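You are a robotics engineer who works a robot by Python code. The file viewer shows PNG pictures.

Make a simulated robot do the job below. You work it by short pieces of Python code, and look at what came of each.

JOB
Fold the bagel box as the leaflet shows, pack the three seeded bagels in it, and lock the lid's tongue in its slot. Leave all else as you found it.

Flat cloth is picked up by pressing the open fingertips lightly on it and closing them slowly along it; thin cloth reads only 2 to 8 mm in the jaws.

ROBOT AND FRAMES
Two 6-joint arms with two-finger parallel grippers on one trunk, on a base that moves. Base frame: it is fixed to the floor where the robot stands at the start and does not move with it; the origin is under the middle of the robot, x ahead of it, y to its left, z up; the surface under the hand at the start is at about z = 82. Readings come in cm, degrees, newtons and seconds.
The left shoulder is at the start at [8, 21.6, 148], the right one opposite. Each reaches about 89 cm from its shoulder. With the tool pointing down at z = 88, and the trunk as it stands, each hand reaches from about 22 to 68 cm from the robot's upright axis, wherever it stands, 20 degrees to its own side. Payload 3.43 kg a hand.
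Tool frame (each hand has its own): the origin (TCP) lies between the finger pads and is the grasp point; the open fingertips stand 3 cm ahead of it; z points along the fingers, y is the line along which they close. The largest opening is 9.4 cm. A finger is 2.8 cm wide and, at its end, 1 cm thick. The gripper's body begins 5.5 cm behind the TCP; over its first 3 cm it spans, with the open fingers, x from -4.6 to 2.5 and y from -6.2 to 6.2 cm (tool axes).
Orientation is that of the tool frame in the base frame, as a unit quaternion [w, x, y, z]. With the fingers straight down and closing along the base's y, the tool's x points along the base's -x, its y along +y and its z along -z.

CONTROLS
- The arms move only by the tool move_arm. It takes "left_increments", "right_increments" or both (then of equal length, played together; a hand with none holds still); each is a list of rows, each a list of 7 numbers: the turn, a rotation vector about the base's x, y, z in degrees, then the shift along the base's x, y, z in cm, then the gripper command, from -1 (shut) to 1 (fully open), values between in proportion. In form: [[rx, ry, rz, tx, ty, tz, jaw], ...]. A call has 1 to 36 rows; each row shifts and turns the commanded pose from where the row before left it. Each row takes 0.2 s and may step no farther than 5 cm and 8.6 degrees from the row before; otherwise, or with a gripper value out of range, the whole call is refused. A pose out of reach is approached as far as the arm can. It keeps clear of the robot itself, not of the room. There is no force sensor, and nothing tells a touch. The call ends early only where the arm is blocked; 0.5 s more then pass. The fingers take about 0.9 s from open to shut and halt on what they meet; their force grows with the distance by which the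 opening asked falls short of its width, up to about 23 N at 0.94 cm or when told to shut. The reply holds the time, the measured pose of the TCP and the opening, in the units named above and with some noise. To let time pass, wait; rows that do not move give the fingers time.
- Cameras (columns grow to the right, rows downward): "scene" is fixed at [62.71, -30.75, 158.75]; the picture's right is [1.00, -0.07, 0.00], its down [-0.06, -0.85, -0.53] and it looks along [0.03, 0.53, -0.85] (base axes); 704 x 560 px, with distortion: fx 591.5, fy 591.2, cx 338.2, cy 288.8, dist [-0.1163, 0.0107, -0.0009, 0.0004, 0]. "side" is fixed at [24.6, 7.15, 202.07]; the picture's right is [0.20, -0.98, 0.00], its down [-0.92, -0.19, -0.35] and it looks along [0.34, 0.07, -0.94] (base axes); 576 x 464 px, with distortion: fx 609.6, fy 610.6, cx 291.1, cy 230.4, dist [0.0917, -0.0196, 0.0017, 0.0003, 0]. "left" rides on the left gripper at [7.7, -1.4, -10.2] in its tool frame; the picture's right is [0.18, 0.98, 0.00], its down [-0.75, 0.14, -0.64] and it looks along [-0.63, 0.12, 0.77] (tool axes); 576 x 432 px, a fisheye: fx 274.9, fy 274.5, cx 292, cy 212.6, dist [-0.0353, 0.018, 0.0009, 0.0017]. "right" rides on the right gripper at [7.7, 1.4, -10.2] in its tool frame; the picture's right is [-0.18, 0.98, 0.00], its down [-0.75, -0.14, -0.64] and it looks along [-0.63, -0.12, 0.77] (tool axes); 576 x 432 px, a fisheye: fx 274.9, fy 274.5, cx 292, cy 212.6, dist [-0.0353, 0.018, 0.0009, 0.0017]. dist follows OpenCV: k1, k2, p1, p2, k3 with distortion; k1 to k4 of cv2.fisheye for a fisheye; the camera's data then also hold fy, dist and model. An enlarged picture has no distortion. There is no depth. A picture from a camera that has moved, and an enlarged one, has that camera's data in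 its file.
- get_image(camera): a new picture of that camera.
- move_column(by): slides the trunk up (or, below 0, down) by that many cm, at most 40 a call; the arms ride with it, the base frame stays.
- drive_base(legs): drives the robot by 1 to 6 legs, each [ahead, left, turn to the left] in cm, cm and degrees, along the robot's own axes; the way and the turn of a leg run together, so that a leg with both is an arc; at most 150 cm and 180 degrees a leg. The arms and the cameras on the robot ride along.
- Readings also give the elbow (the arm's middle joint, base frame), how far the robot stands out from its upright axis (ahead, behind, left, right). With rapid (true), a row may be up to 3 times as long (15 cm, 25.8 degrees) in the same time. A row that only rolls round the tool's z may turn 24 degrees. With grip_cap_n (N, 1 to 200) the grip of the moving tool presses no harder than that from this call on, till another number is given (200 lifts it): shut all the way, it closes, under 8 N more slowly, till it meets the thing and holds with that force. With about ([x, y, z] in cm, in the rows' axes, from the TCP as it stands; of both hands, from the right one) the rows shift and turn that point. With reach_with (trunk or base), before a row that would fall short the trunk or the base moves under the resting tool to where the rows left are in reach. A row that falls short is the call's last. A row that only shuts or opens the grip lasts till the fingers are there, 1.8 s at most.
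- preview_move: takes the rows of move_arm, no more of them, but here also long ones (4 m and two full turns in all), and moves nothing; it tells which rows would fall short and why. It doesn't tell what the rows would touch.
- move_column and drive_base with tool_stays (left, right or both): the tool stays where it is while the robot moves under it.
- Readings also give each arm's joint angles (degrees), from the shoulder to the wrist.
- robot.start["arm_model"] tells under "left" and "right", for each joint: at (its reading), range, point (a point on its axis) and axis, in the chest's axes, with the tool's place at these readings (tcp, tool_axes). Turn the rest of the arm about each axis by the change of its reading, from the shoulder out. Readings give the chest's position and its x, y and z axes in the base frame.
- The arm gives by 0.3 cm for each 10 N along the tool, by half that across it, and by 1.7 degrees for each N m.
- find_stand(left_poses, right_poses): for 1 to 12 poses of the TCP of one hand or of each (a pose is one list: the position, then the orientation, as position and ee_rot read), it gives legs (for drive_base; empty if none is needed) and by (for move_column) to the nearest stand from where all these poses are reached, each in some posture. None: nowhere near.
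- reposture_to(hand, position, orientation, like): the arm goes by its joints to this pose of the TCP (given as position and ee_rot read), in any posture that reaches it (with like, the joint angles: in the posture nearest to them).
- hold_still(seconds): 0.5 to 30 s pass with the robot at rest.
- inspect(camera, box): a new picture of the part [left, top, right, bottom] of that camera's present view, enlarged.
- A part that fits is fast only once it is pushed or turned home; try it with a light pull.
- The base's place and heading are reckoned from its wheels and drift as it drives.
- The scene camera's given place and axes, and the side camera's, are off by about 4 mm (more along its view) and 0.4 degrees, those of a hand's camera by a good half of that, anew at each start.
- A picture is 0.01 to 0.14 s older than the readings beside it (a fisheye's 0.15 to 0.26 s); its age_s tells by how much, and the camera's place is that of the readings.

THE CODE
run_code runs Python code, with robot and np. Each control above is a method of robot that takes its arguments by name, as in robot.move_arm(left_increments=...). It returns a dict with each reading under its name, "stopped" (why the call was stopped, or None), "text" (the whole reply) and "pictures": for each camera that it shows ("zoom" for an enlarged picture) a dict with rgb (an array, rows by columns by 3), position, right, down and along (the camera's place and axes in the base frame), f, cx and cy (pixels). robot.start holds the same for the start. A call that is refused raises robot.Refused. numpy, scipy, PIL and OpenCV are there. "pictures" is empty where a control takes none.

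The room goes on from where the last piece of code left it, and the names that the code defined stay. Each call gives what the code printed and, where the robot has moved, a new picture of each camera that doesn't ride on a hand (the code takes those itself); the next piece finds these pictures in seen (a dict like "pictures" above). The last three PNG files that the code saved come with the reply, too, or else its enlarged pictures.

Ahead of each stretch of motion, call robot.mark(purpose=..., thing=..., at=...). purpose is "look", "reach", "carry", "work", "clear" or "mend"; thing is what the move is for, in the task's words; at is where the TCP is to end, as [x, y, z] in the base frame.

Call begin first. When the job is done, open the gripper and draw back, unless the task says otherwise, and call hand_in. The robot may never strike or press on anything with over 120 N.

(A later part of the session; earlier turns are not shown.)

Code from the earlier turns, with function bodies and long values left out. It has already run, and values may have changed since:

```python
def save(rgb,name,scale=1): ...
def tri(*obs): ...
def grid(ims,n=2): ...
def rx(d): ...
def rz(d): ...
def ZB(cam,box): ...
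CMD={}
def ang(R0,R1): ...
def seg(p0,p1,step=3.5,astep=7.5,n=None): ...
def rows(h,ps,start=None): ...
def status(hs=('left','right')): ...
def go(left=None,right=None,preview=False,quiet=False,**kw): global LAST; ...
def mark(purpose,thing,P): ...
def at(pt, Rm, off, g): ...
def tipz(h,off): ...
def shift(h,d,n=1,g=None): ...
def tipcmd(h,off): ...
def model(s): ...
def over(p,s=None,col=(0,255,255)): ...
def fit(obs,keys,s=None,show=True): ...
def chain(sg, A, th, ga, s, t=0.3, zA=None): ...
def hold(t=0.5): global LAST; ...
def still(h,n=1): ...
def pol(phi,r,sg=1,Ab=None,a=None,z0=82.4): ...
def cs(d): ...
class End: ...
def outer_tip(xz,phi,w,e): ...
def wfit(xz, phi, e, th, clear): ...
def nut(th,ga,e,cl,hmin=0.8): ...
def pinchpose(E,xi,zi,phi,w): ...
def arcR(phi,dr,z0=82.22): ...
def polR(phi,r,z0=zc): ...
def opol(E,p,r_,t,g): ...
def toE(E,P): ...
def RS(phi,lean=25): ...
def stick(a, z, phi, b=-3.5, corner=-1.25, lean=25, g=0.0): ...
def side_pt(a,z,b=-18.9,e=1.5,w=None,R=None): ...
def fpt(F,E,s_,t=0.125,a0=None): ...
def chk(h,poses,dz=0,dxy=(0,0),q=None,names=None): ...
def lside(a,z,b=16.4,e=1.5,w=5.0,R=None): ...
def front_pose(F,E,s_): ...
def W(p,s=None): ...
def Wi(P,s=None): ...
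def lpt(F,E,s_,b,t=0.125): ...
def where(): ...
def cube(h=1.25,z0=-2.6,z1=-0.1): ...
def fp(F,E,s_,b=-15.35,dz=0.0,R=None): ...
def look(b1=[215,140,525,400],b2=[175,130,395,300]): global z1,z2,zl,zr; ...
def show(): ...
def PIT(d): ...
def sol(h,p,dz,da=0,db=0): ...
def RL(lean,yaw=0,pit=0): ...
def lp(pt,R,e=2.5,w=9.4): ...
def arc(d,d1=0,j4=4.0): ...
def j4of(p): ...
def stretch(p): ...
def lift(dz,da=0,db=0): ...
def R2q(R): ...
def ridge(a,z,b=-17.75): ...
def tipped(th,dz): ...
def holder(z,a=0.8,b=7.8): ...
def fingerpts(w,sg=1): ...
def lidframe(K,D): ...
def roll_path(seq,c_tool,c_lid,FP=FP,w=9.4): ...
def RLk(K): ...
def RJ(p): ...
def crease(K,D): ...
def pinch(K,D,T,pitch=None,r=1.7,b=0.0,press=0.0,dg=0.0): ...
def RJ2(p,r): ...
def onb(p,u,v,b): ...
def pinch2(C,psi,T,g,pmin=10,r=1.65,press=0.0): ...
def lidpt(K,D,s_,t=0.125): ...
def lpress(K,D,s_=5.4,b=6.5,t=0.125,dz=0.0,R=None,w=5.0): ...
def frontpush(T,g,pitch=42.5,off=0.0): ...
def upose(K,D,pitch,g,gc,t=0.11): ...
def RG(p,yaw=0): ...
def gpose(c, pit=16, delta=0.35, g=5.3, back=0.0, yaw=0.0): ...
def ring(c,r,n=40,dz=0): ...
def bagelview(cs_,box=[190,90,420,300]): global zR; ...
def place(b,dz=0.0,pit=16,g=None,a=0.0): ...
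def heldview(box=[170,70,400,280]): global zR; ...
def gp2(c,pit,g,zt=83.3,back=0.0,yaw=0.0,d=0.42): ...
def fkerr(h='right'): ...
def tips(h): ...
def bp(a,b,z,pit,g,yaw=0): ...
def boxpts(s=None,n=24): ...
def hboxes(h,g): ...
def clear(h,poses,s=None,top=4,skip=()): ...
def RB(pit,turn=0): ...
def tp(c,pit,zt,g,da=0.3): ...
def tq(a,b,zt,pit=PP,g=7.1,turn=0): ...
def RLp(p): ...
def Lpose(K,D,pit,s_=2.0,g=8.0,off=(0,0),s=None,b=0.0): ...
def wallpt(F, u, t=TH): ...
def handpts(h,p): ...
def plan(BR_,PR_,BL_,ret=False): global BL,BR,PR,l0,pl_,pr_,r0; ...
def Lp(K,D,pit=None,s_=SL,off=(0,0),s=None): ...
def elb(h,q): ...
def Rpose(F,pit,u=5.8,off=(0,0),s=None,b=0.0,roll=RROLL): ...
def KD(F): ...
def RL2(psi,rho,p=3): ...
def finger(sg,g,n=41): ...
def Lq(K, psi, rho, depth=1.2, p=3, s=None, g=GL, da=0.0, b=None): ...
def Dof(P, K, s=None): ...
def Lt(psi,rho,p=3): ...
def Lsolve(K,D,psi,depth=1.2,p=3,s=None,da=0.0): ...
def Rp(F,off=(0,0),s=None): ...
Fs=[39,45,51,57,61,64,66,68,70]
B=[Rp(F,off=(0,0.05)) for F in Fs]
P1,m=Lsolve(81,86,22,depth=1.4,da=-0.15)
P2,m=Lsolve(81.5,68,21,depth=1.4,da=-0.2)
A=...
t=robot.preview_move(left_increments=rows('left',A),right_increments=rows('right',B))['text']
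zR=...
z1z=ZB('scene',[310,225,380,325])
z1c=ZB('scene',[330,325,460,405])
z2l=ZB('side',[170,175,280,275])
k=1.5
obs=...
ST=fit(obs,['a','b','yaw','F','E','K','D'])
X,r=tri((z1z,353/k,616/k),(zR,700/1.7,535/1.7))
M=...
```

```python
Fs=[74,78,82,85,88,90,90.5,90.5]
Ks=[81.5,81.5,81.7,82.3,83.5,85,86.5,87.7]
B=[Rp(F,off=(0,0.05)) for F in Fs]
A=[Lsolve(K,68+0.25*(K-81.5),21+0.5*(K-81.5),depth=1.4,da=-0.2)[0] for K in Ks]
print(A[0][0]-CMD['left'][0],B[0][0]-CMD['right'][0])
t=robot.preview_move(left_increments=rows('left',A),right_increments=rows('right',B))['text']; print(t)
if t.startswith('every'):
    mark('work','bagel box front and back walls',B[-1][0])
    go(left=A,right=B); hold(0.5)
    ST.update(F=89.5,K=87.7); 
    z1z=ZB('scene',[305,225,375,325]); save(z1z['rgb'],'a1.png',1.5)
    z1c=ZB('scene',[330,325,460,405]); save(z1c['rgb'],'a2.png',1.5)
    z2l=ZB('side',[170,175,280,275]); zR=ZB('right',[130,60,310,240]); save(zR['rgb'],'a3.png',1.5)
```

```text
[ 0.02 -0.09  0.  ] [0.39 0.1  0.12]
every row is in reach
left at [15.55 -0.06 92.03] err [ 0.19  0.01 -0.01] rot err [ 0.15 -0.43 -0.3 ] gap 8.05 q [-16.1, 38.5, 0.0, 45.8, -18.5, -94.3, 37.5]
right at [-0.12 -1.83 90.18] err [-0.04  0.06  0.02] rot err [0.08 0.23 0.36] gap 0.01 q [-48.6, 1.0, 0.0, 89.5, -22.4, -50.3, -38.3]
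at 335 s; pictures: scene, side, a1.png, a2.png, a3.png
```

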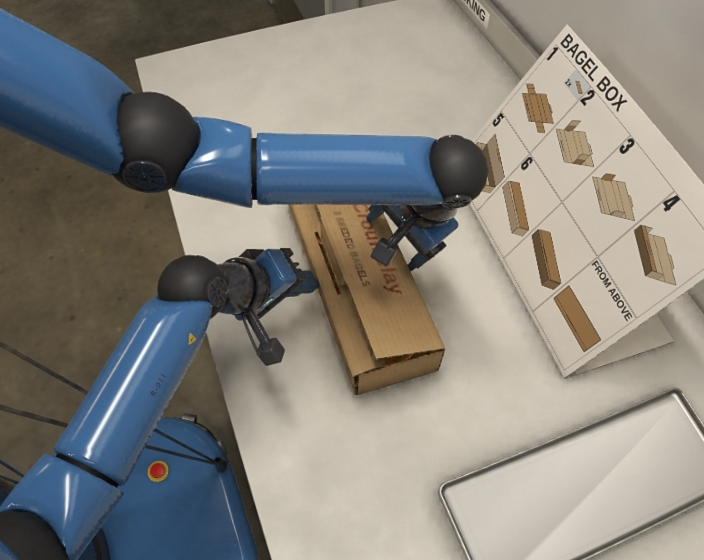

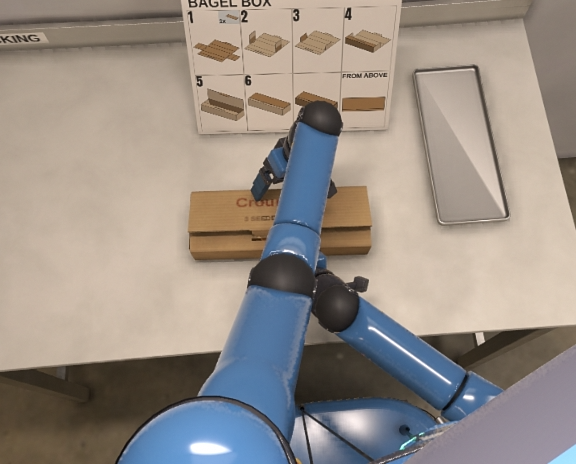

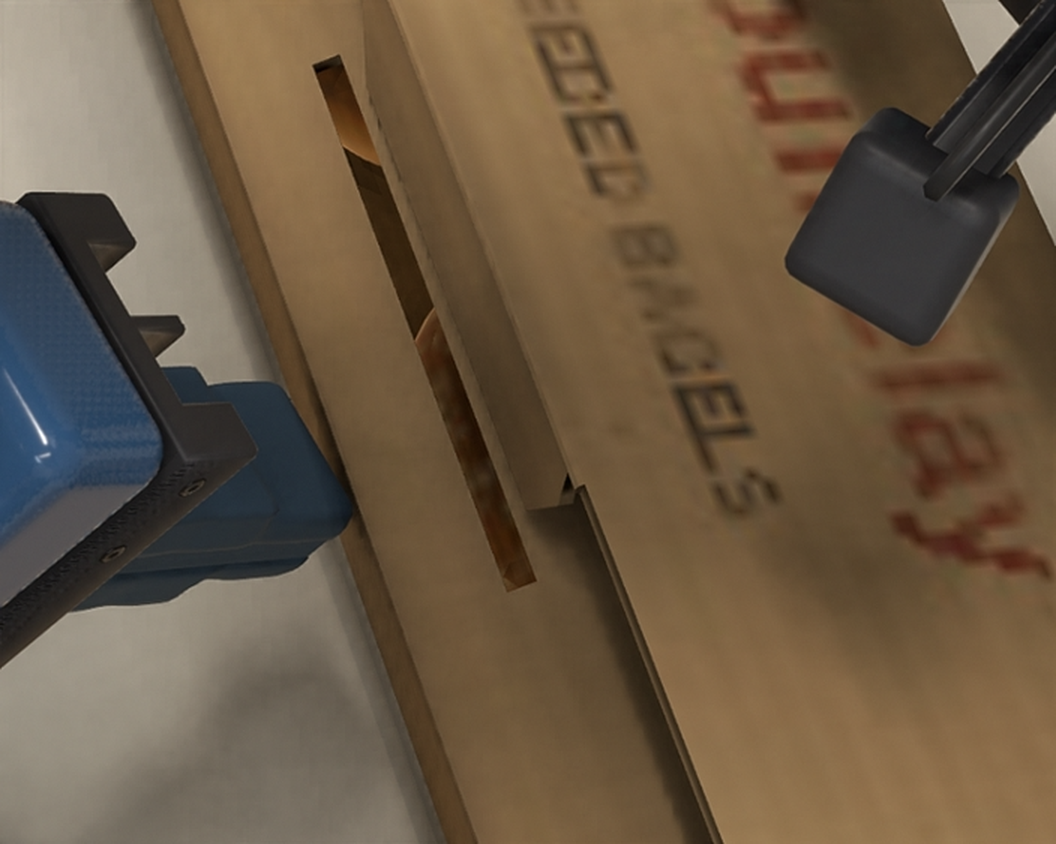

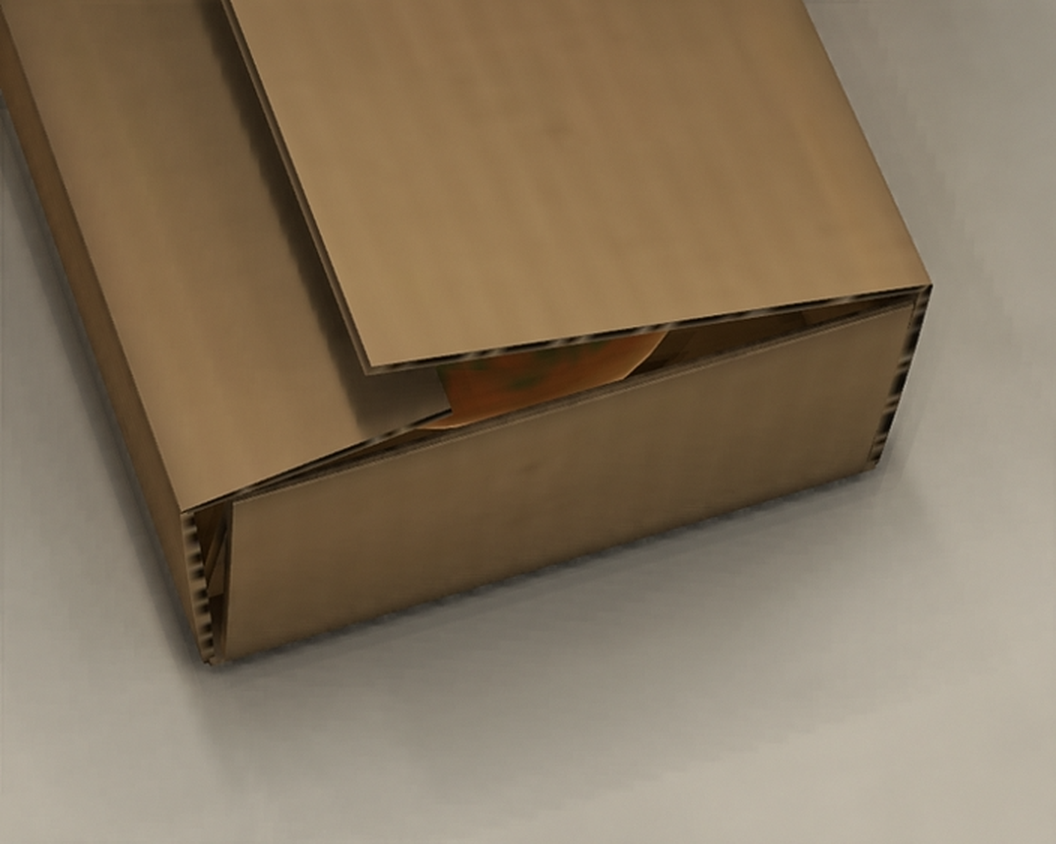

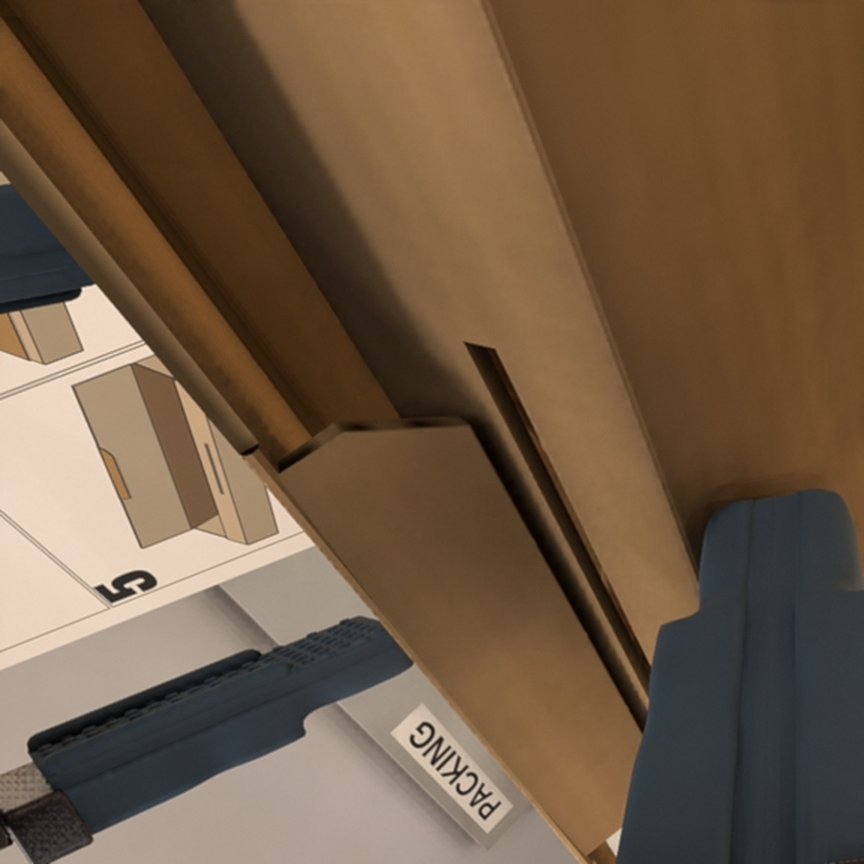

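```python
k=1.5
save(z2l['rgb'],'a1.png',1.5)
obs=[('K1r',z1c,926/k,289/k),('K2r',z1c,367/k,375/k),('F2r',z1c,455/k,414/k),('F1r',z1c,189/k,516/k),('F0r',z1c,212/k,657/k),('K0r',z1c,872/k,463/k)]
S_=fit(obs,['a','F','E','K','D'])
X1,r=tri((z1z,529/k,510/k),(zR,469/k,425/k)); print('tongue tip r',Wi(X1,S_).round(2),r)
X2,r=tri((z1z,509/k,592/k),(zR,496/k,349/k)); print('slot front r',Wi(X2,S_).round(2),r)
X3,r=tri((z1z,537/k,581/k),(zR,465/k,343/k)); print('slot back r',Wi(X3,S_).round(2),r)
X4,r=tri((z1z,571/k,473/k),(zR,279/k,472/k)); print('tongue root r',Wi(X4,S_).round(2),r)
X5,r=tri((z1z,559/k,505/k),(zR,342/k,432/k)); print('tongue shoulder r',Wi(X5,S_).round(2),r)
```

```text
{'a': 9.25, 'F': 85.49, 'E': 84.78, 'K': 90.27, 'D': 72.09} res [0.12 0.03 0.03 0.03 0.07 0.16]
tongue tip r [-4.02 -4.43  7.32] [0.01, 0.01]
slot front r [-4.73 -5.53  6.81] [0.01, 0.01]
slot back r [-4.25 -5.54  6.92] [0.0, 0.0]
tongue root r [-3.62 -5.37  9.64] [0.01, 0.01]
tongue shoulder r [-3.81 -5.37  8.77] [0.02, 0.02]
at 335 s; pictures: a1.png
```

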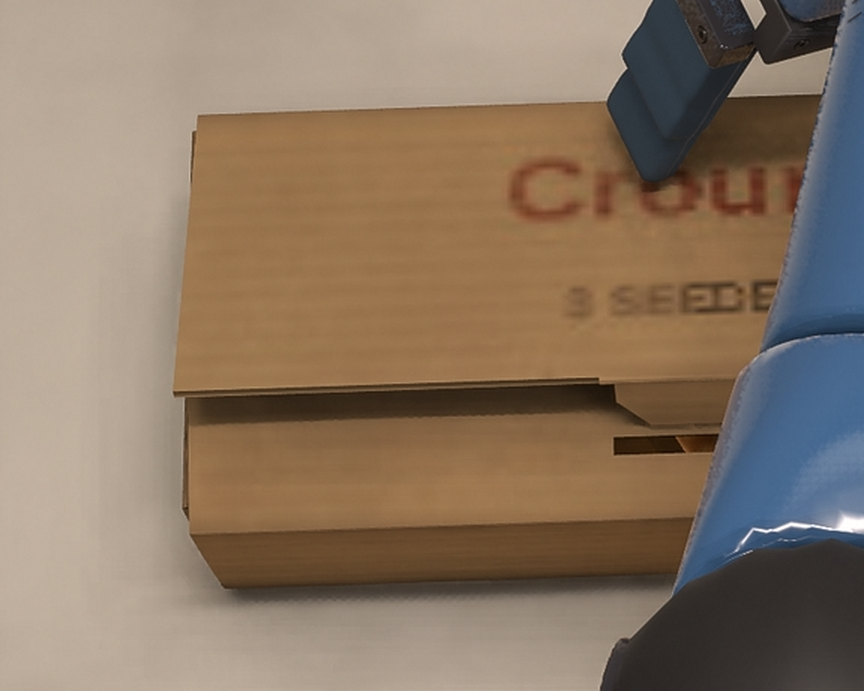

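```python
SL_=dict(ST)   # frame that the left hand's poses are planned in
A=[Lsolve(87.7,D_,psi,depth=1.4,da=-0.2,s=SL_)[0] for D_,psi in ((71,26),(73,28),(74.5,30))]
B=shift('right',[0.55,-0.01,0.02],n=3)
print(A[0][0]-CMD['left'][0],Dof(A[-1],87.7,SL_))
t=robot.preview_move(left_increments=rows('left',A),right_increments=rows('right',B))['text']; print(t)
def peek():
    global z1z,z1c,z2l,zR
    z1z=ZB('scene',[305,225,375,325]); save(z1z['rgb'],'a1.png',1.5)
    z1c=ZB('scene',[330,325,460,405]); z2l=ZB('side',[170,175,280,275]); save(grid([z1c['rgb'],z2l['rgb']]),'a2.png',1.5)
    zR=ZB('right',[130,60,310,240]); save(zR['rgb'],'a3.png',1.5)
if t.startswith('every'):
    mark('work','bagel box front wall',B[-1][0])
    go(left=A,right=B); hold(0.5); peek()
```

```text
[-0.1   0.01 -0.  ] (74.5, 4.08, 3.4)
every row is in reach
left at [15.4  -0.09 92.07] err [ 0.37 -0.06  0.06] rot err [ 0.09 -0.17  0.24] gap 8.05 q [-15.6, 39.5, 0.0, 44.0, -16.9, -95.2, 43.3]
right at [ 0.42 -1.83 90.13] err [-0.05  0.07 -0.05] rot err [0.08 0.23 0.36] gap 0.01 q [-47.7, 1.6, 0.0, 88.9, -21.8, -50.0, -39.3]
at 337 s; pictures: scene, side, a1.png, a3.png
```

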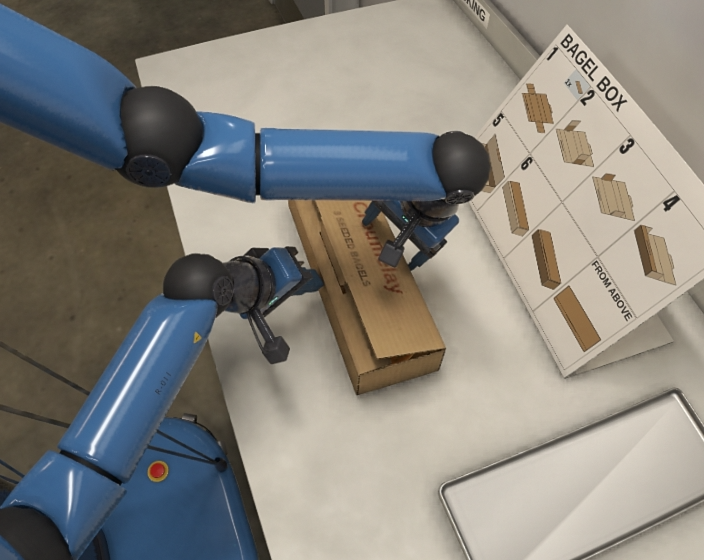

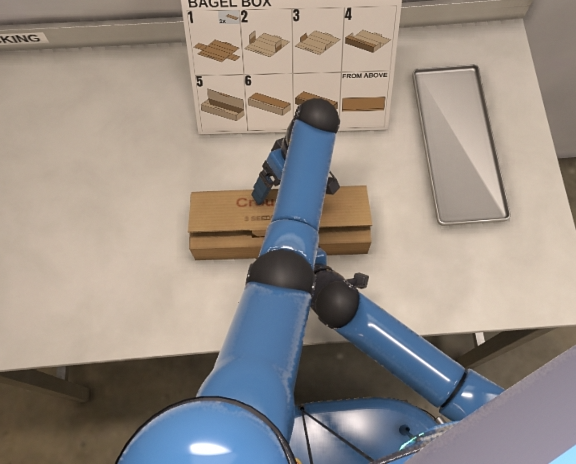

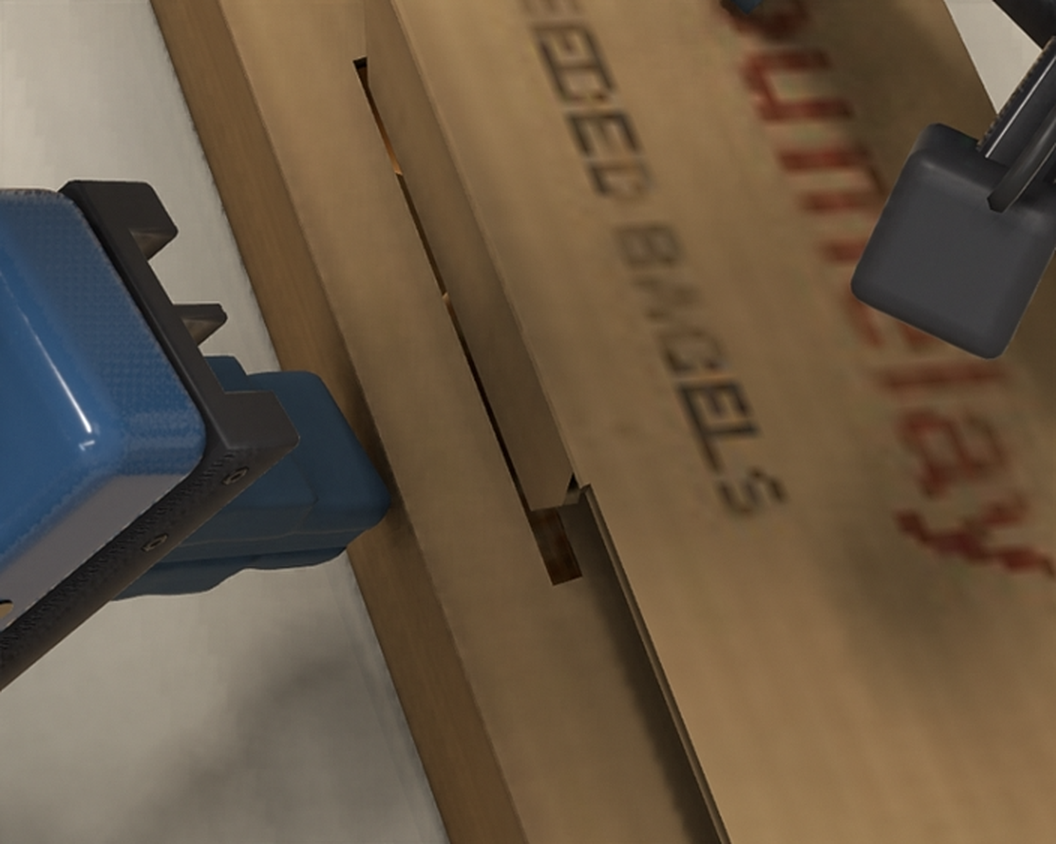

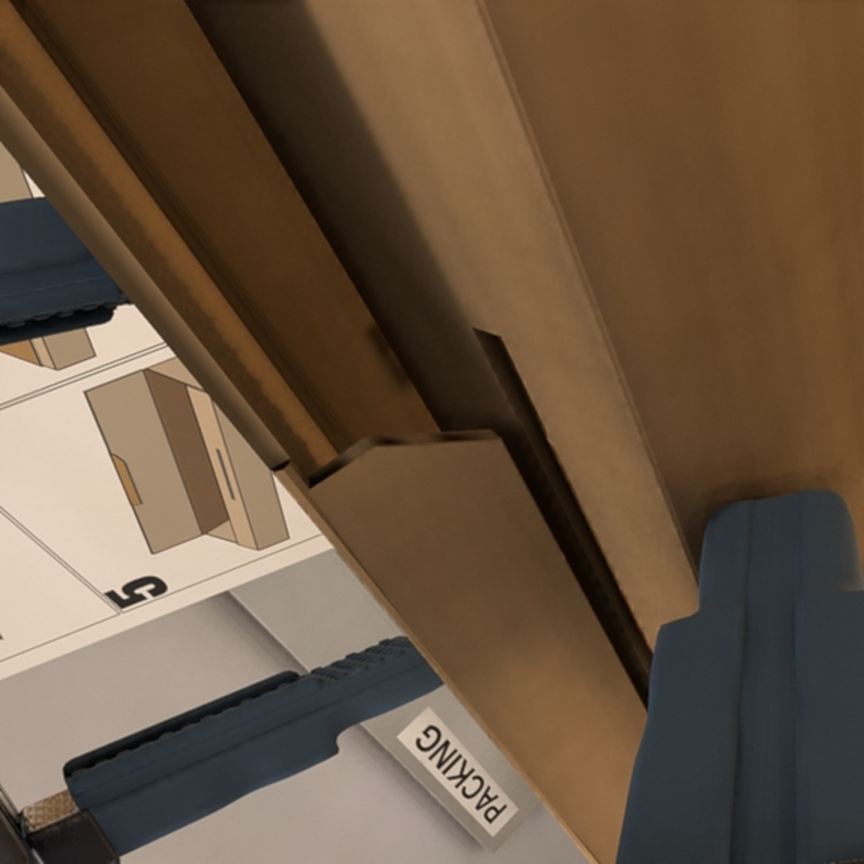

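```python
k=1.5
X1,r=tri((z1z,534/k,511/k),(zR,497/k,437/k)); print('tongue tip r',Wi(X1,S_).round(2),r)
X2,r=tri((z1z,554/k,585/k),(zR,501/k,337/k)); print('slot front r',Wi(X2,S_).round(2),r)
X3,r=tri((z1z,582/k,576/k),(zR,472/k,328/k)); print('slot back r',Wi(X3,S_).round(2),r)
X4,r=tri((z1z,576/k,473/k),(zR,310/k,488/k)); print('tongue root r',Wi(X4,S_).round(2),r)
save(grid([z1c['rgb'],z2l['rgb']]),'b2.png',1.4)
```

```text
tongue tip r [-3.99 -4.41  7.37] [0.08, 0.08]
slot front r [-3.98 -5.46  6.66] [0.08, 0.08]
slot back r [-3.5  -5.49  6.73] [0.07, 0.07]
tongue root r [-3.58 -5.3   9.65] [0.09, 0.09]
at 337 s; pictures: b2.png
```

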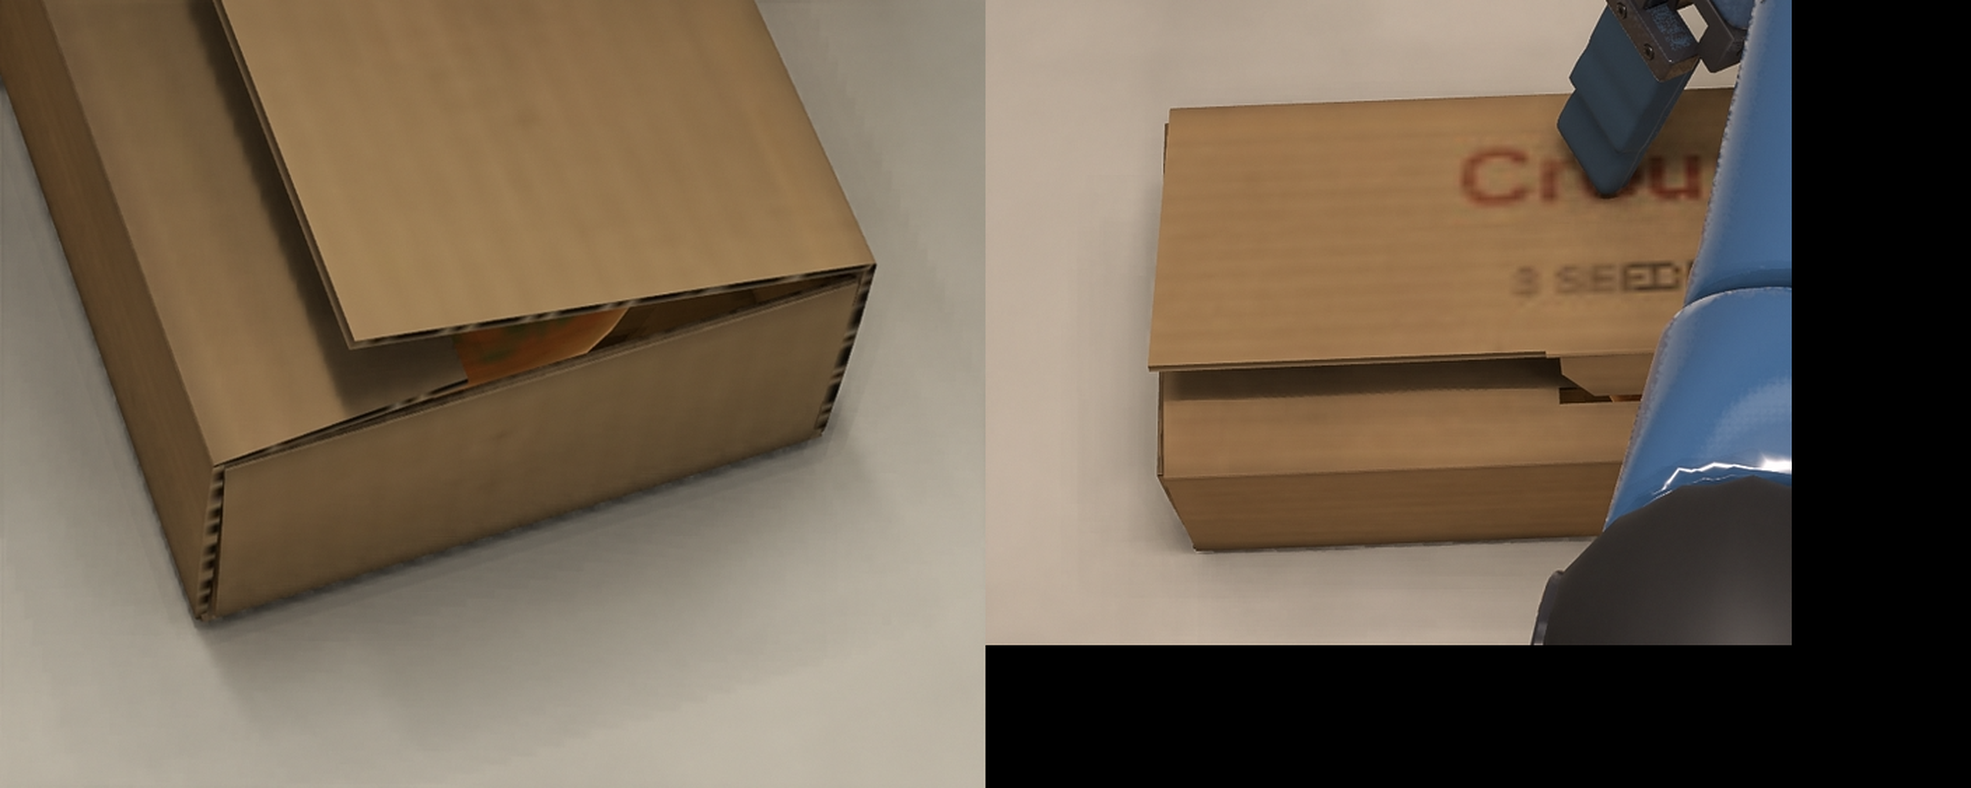

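```python
A=[Lsolve(87.7,D_,30,depth=1.4,da=-0.2,s=SL_)[0] for D_ in (76,78,80)]
B=shift('right',[-0.15,0,0],n=1); B=B*3
mark('work','lid tongue into its slot',A[-1][0])
go(left=A,right=B); hold(0.5); peek()
```

```text
left at [15.12  0.1  91.83] err [ 0.19 -0.05 -0.04] rot err [ 0.19 -0.21  0.2 ] gap 8.0 q [-14.7, 37.0, 0.0, 48.9, -15.0, -95.2, 42.3]
right at [ 0.4  -1.81 90.06] err [ 0.08  0.08 -0.12] rot err [ 0.15 -0.06  0.37] gap 0.01 q [-47.9, 1.6, 0.0, 88.8, -22.0, -49.9, -39.0]
at 338 s; pictures: scene, side, a1.png, a3.png
```

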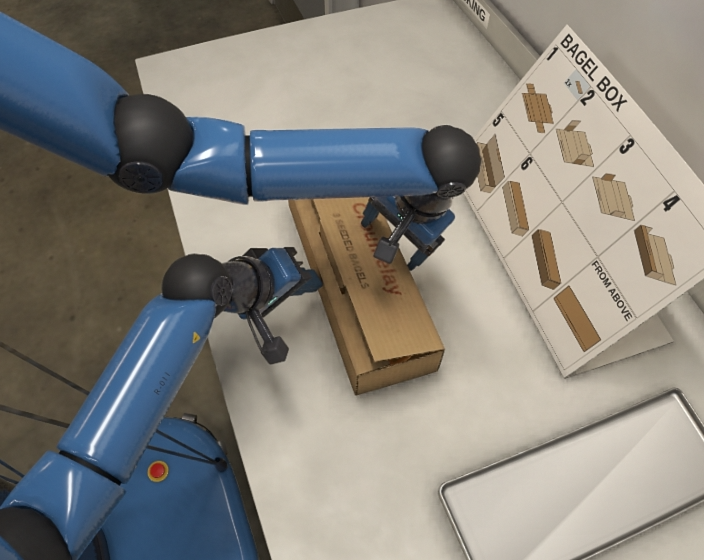

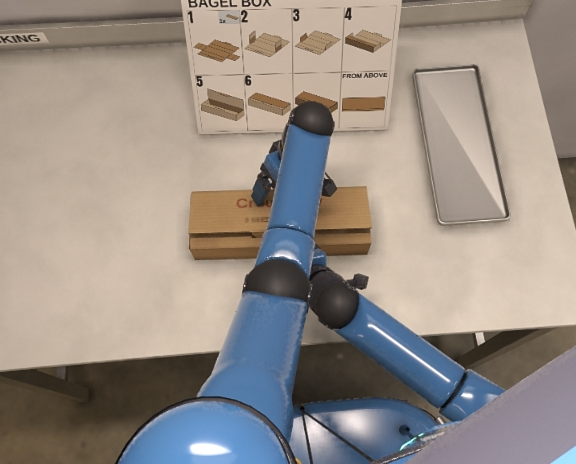

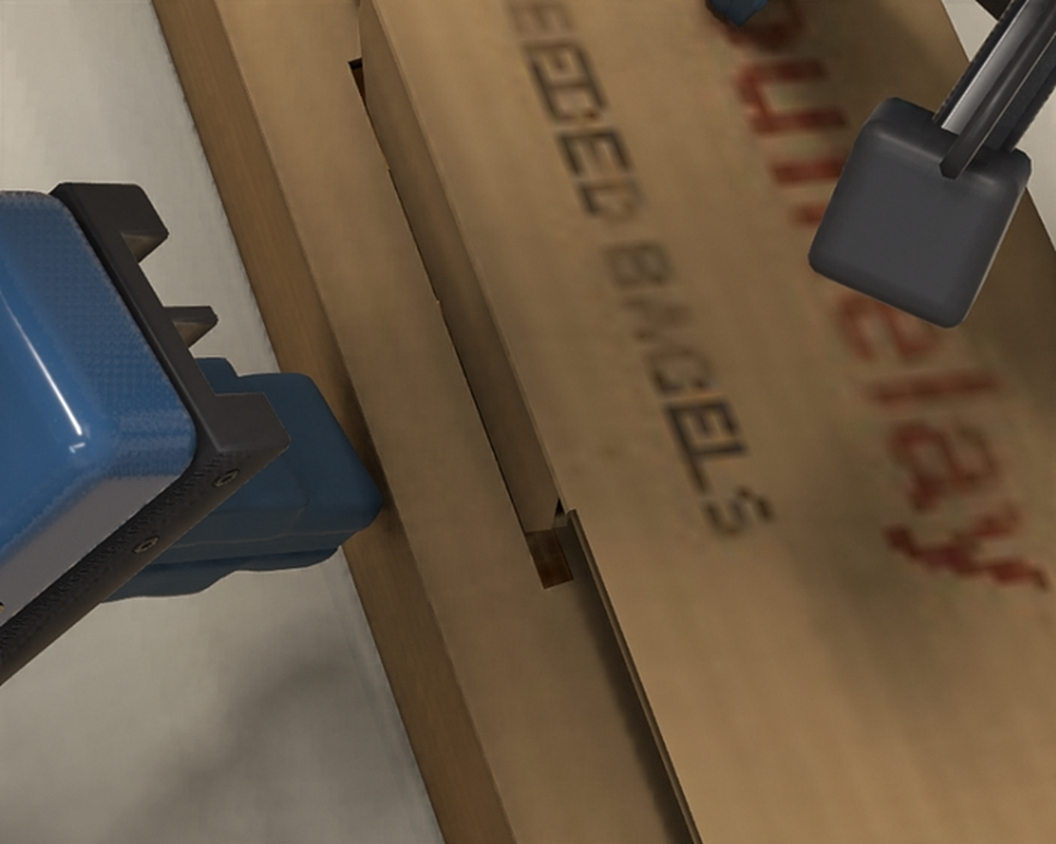

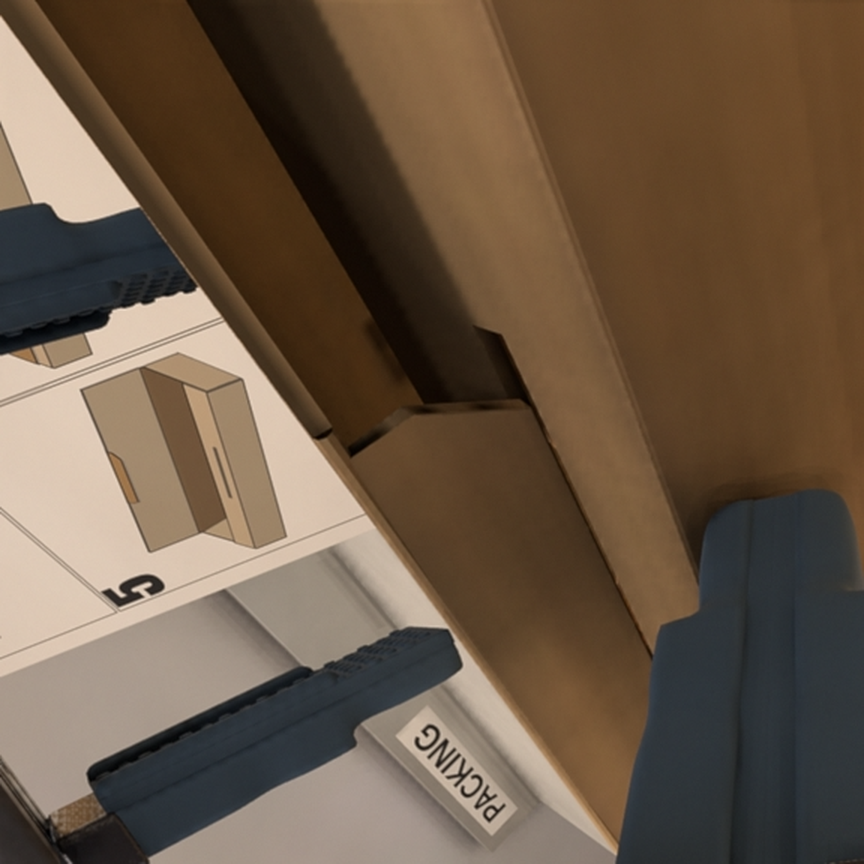

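```python
A=[Lsolve(87.7,D_,30,depth=1.4,da=-0.2,s=SL_)[0] for D_ in (80.5,82,84,86,88,90)]
B=shift('right',[-0.1,0,0],n=1); B=B*len(A)
go(left=A,right=B); hold(0.5); peek(); save(grid([z1c['rgb'],z2l['rgb']]),'b2.png',1.4)
```

```text
left at [15.    0.53 91.73] err [0.23 0.07 0.13] rot err [ 0.37 -0.08  0.08] gap 8.01 q [-13.2, 33.6, 0.0, 55.2, -11.6, -94.4, 40.3]
right at [ 0.24 -1.92 90.03] err [ 0.02 -0.03 -0.15] rot err [ 0.06 -0.13  0.33] gap 0.01 q [-48.1, 1.3, 0.0, 89.1, -22.1, -50.1, -38.9]
at 340 s; pictures: scene, side, a1.png, a3.png, b2.png
```

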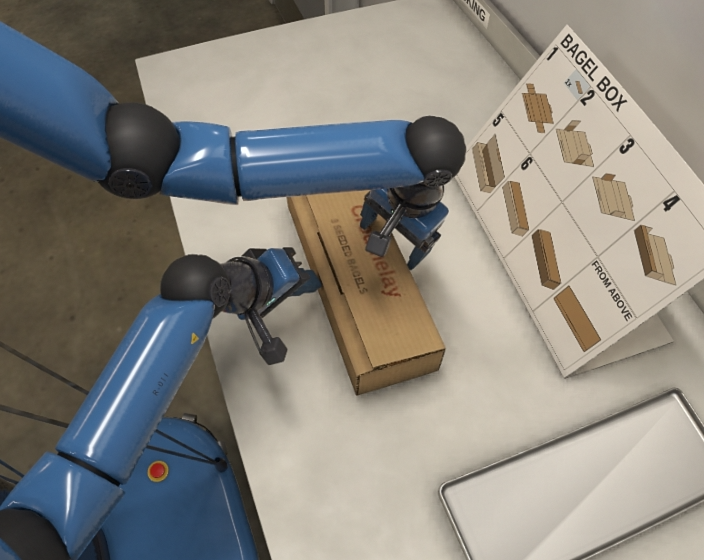

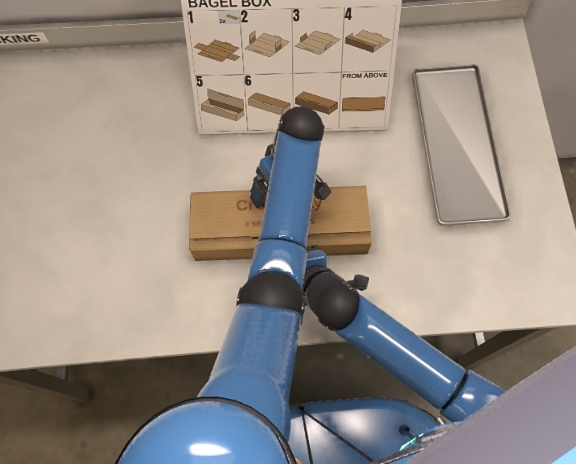

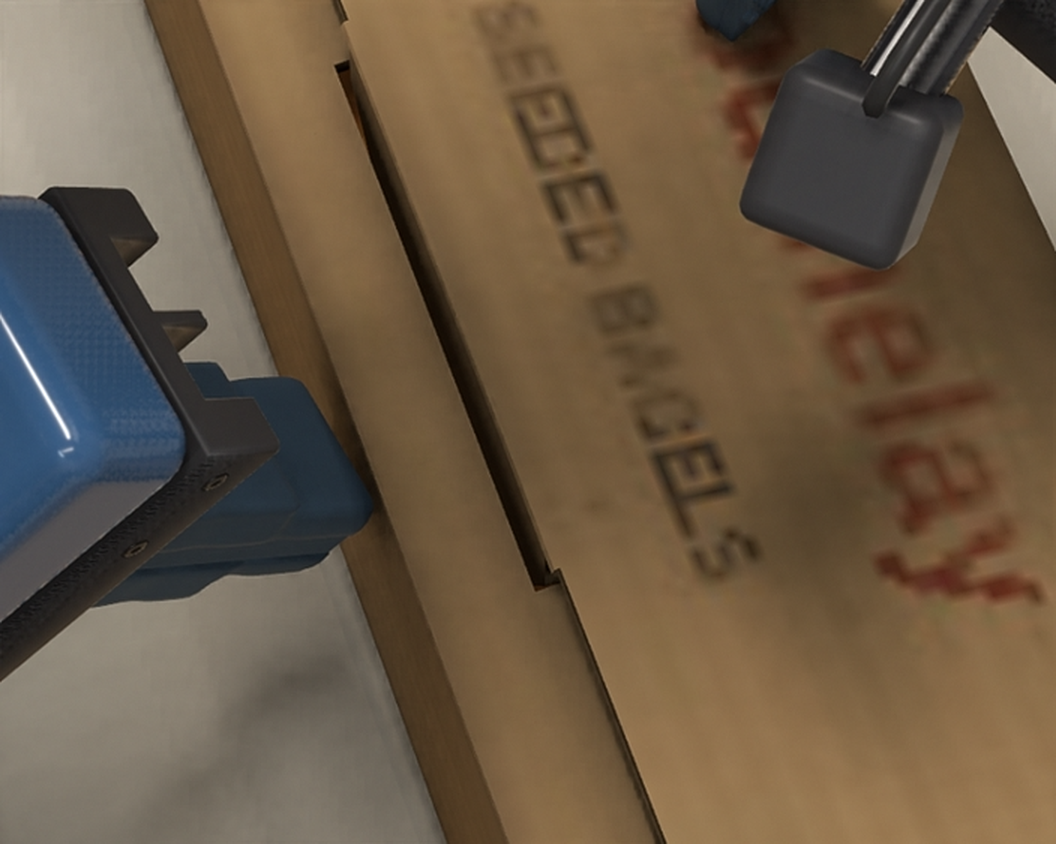

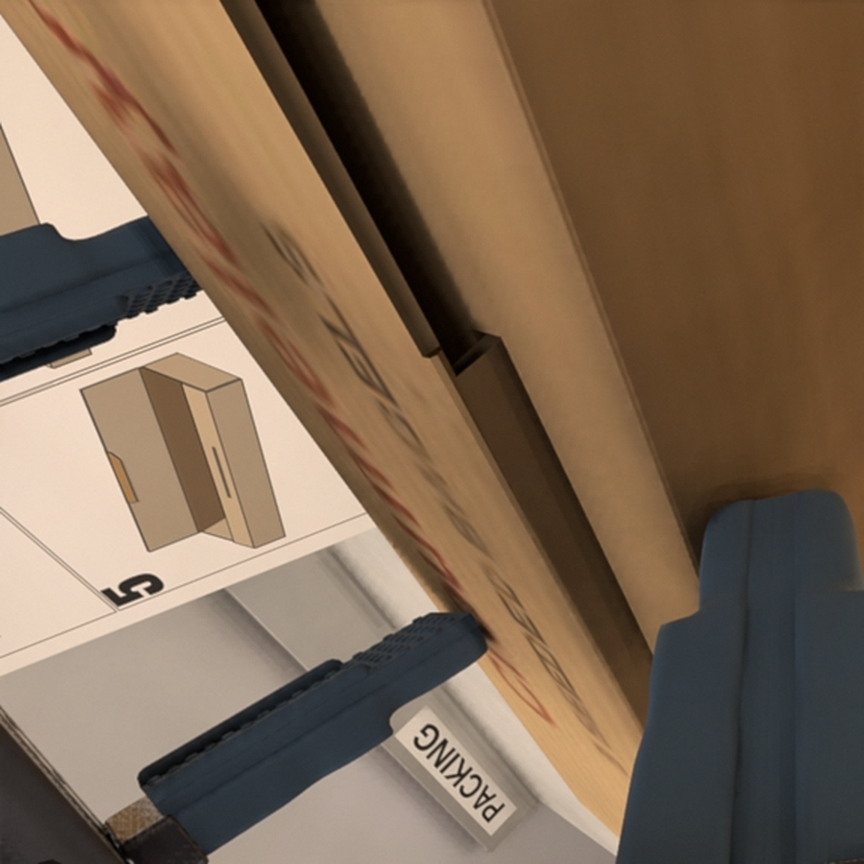

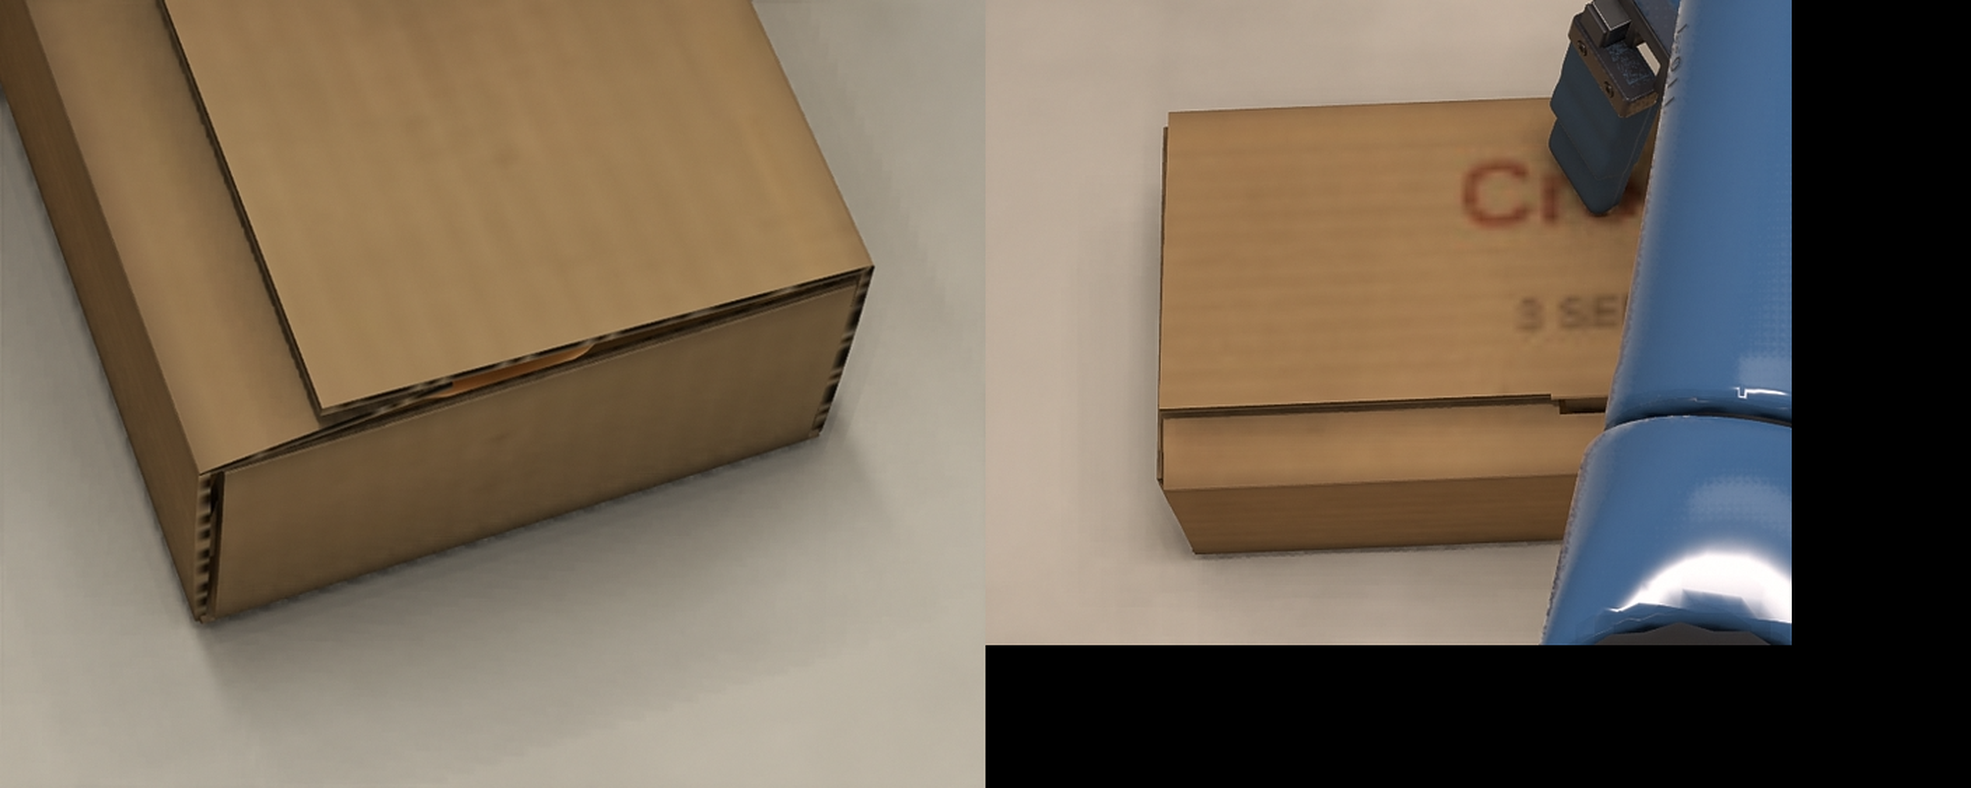

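```python
P0=CMD['left']; piv2=[1.37,-4.0,2.2]; Pv=tipcmd('left',piv2)
A=[]
for d_ in (1,2,3,4):
    R=rz(SL_['yaw']+30)@rx(-0.75*d_)@rz(-SL_['yaw']-30)@P0[1]; P=at(Pv,R,piv2,8.0); P[0]=P[0]+[0,0,-0.05*d_]; A.append(P)
print([Dof(P,87.7,SL_) for P in A], (A[-1][0]+A[-1][1]@[1.37,4.05,3])-tipcmd('left',[1.37,4.05,3]))
mark('work','lid tongue into its slot',A[-1][0])
go(left=A,right=still('right',4)); hold(0.5); peek(); save(grid([z1c['rgb'],z2l['rgb']]),'b2.png',1.4)
```

```text
[(92.3, 3.97, 3.7), (94.5, 3.97, 3.7), (98.4, 1.6, 5.1), (104.0, 1.6, 5.1)] [-0.02  0.03 -0.62]
left at [14.86  0.54 91.45] err [ 0.16 -0.05  0.24] rot err [0.6  0.06 0.03] gap 8.03 q [-12.3, 32.0, 0.0, 58.0, -9.5, -93.7, 39.6]
right at [ 0.2  -1.95 90.02] err [-0.02 -0.06 -0.16] rot err [0.1  0.06 0.27] gap 0.01 q [-48.1, 1.3, 0.0, 89.1, -22.1, -50.1, -38.9]
at 342 s; pictures: scene, side, a1.png, a3.png, b2.png
```

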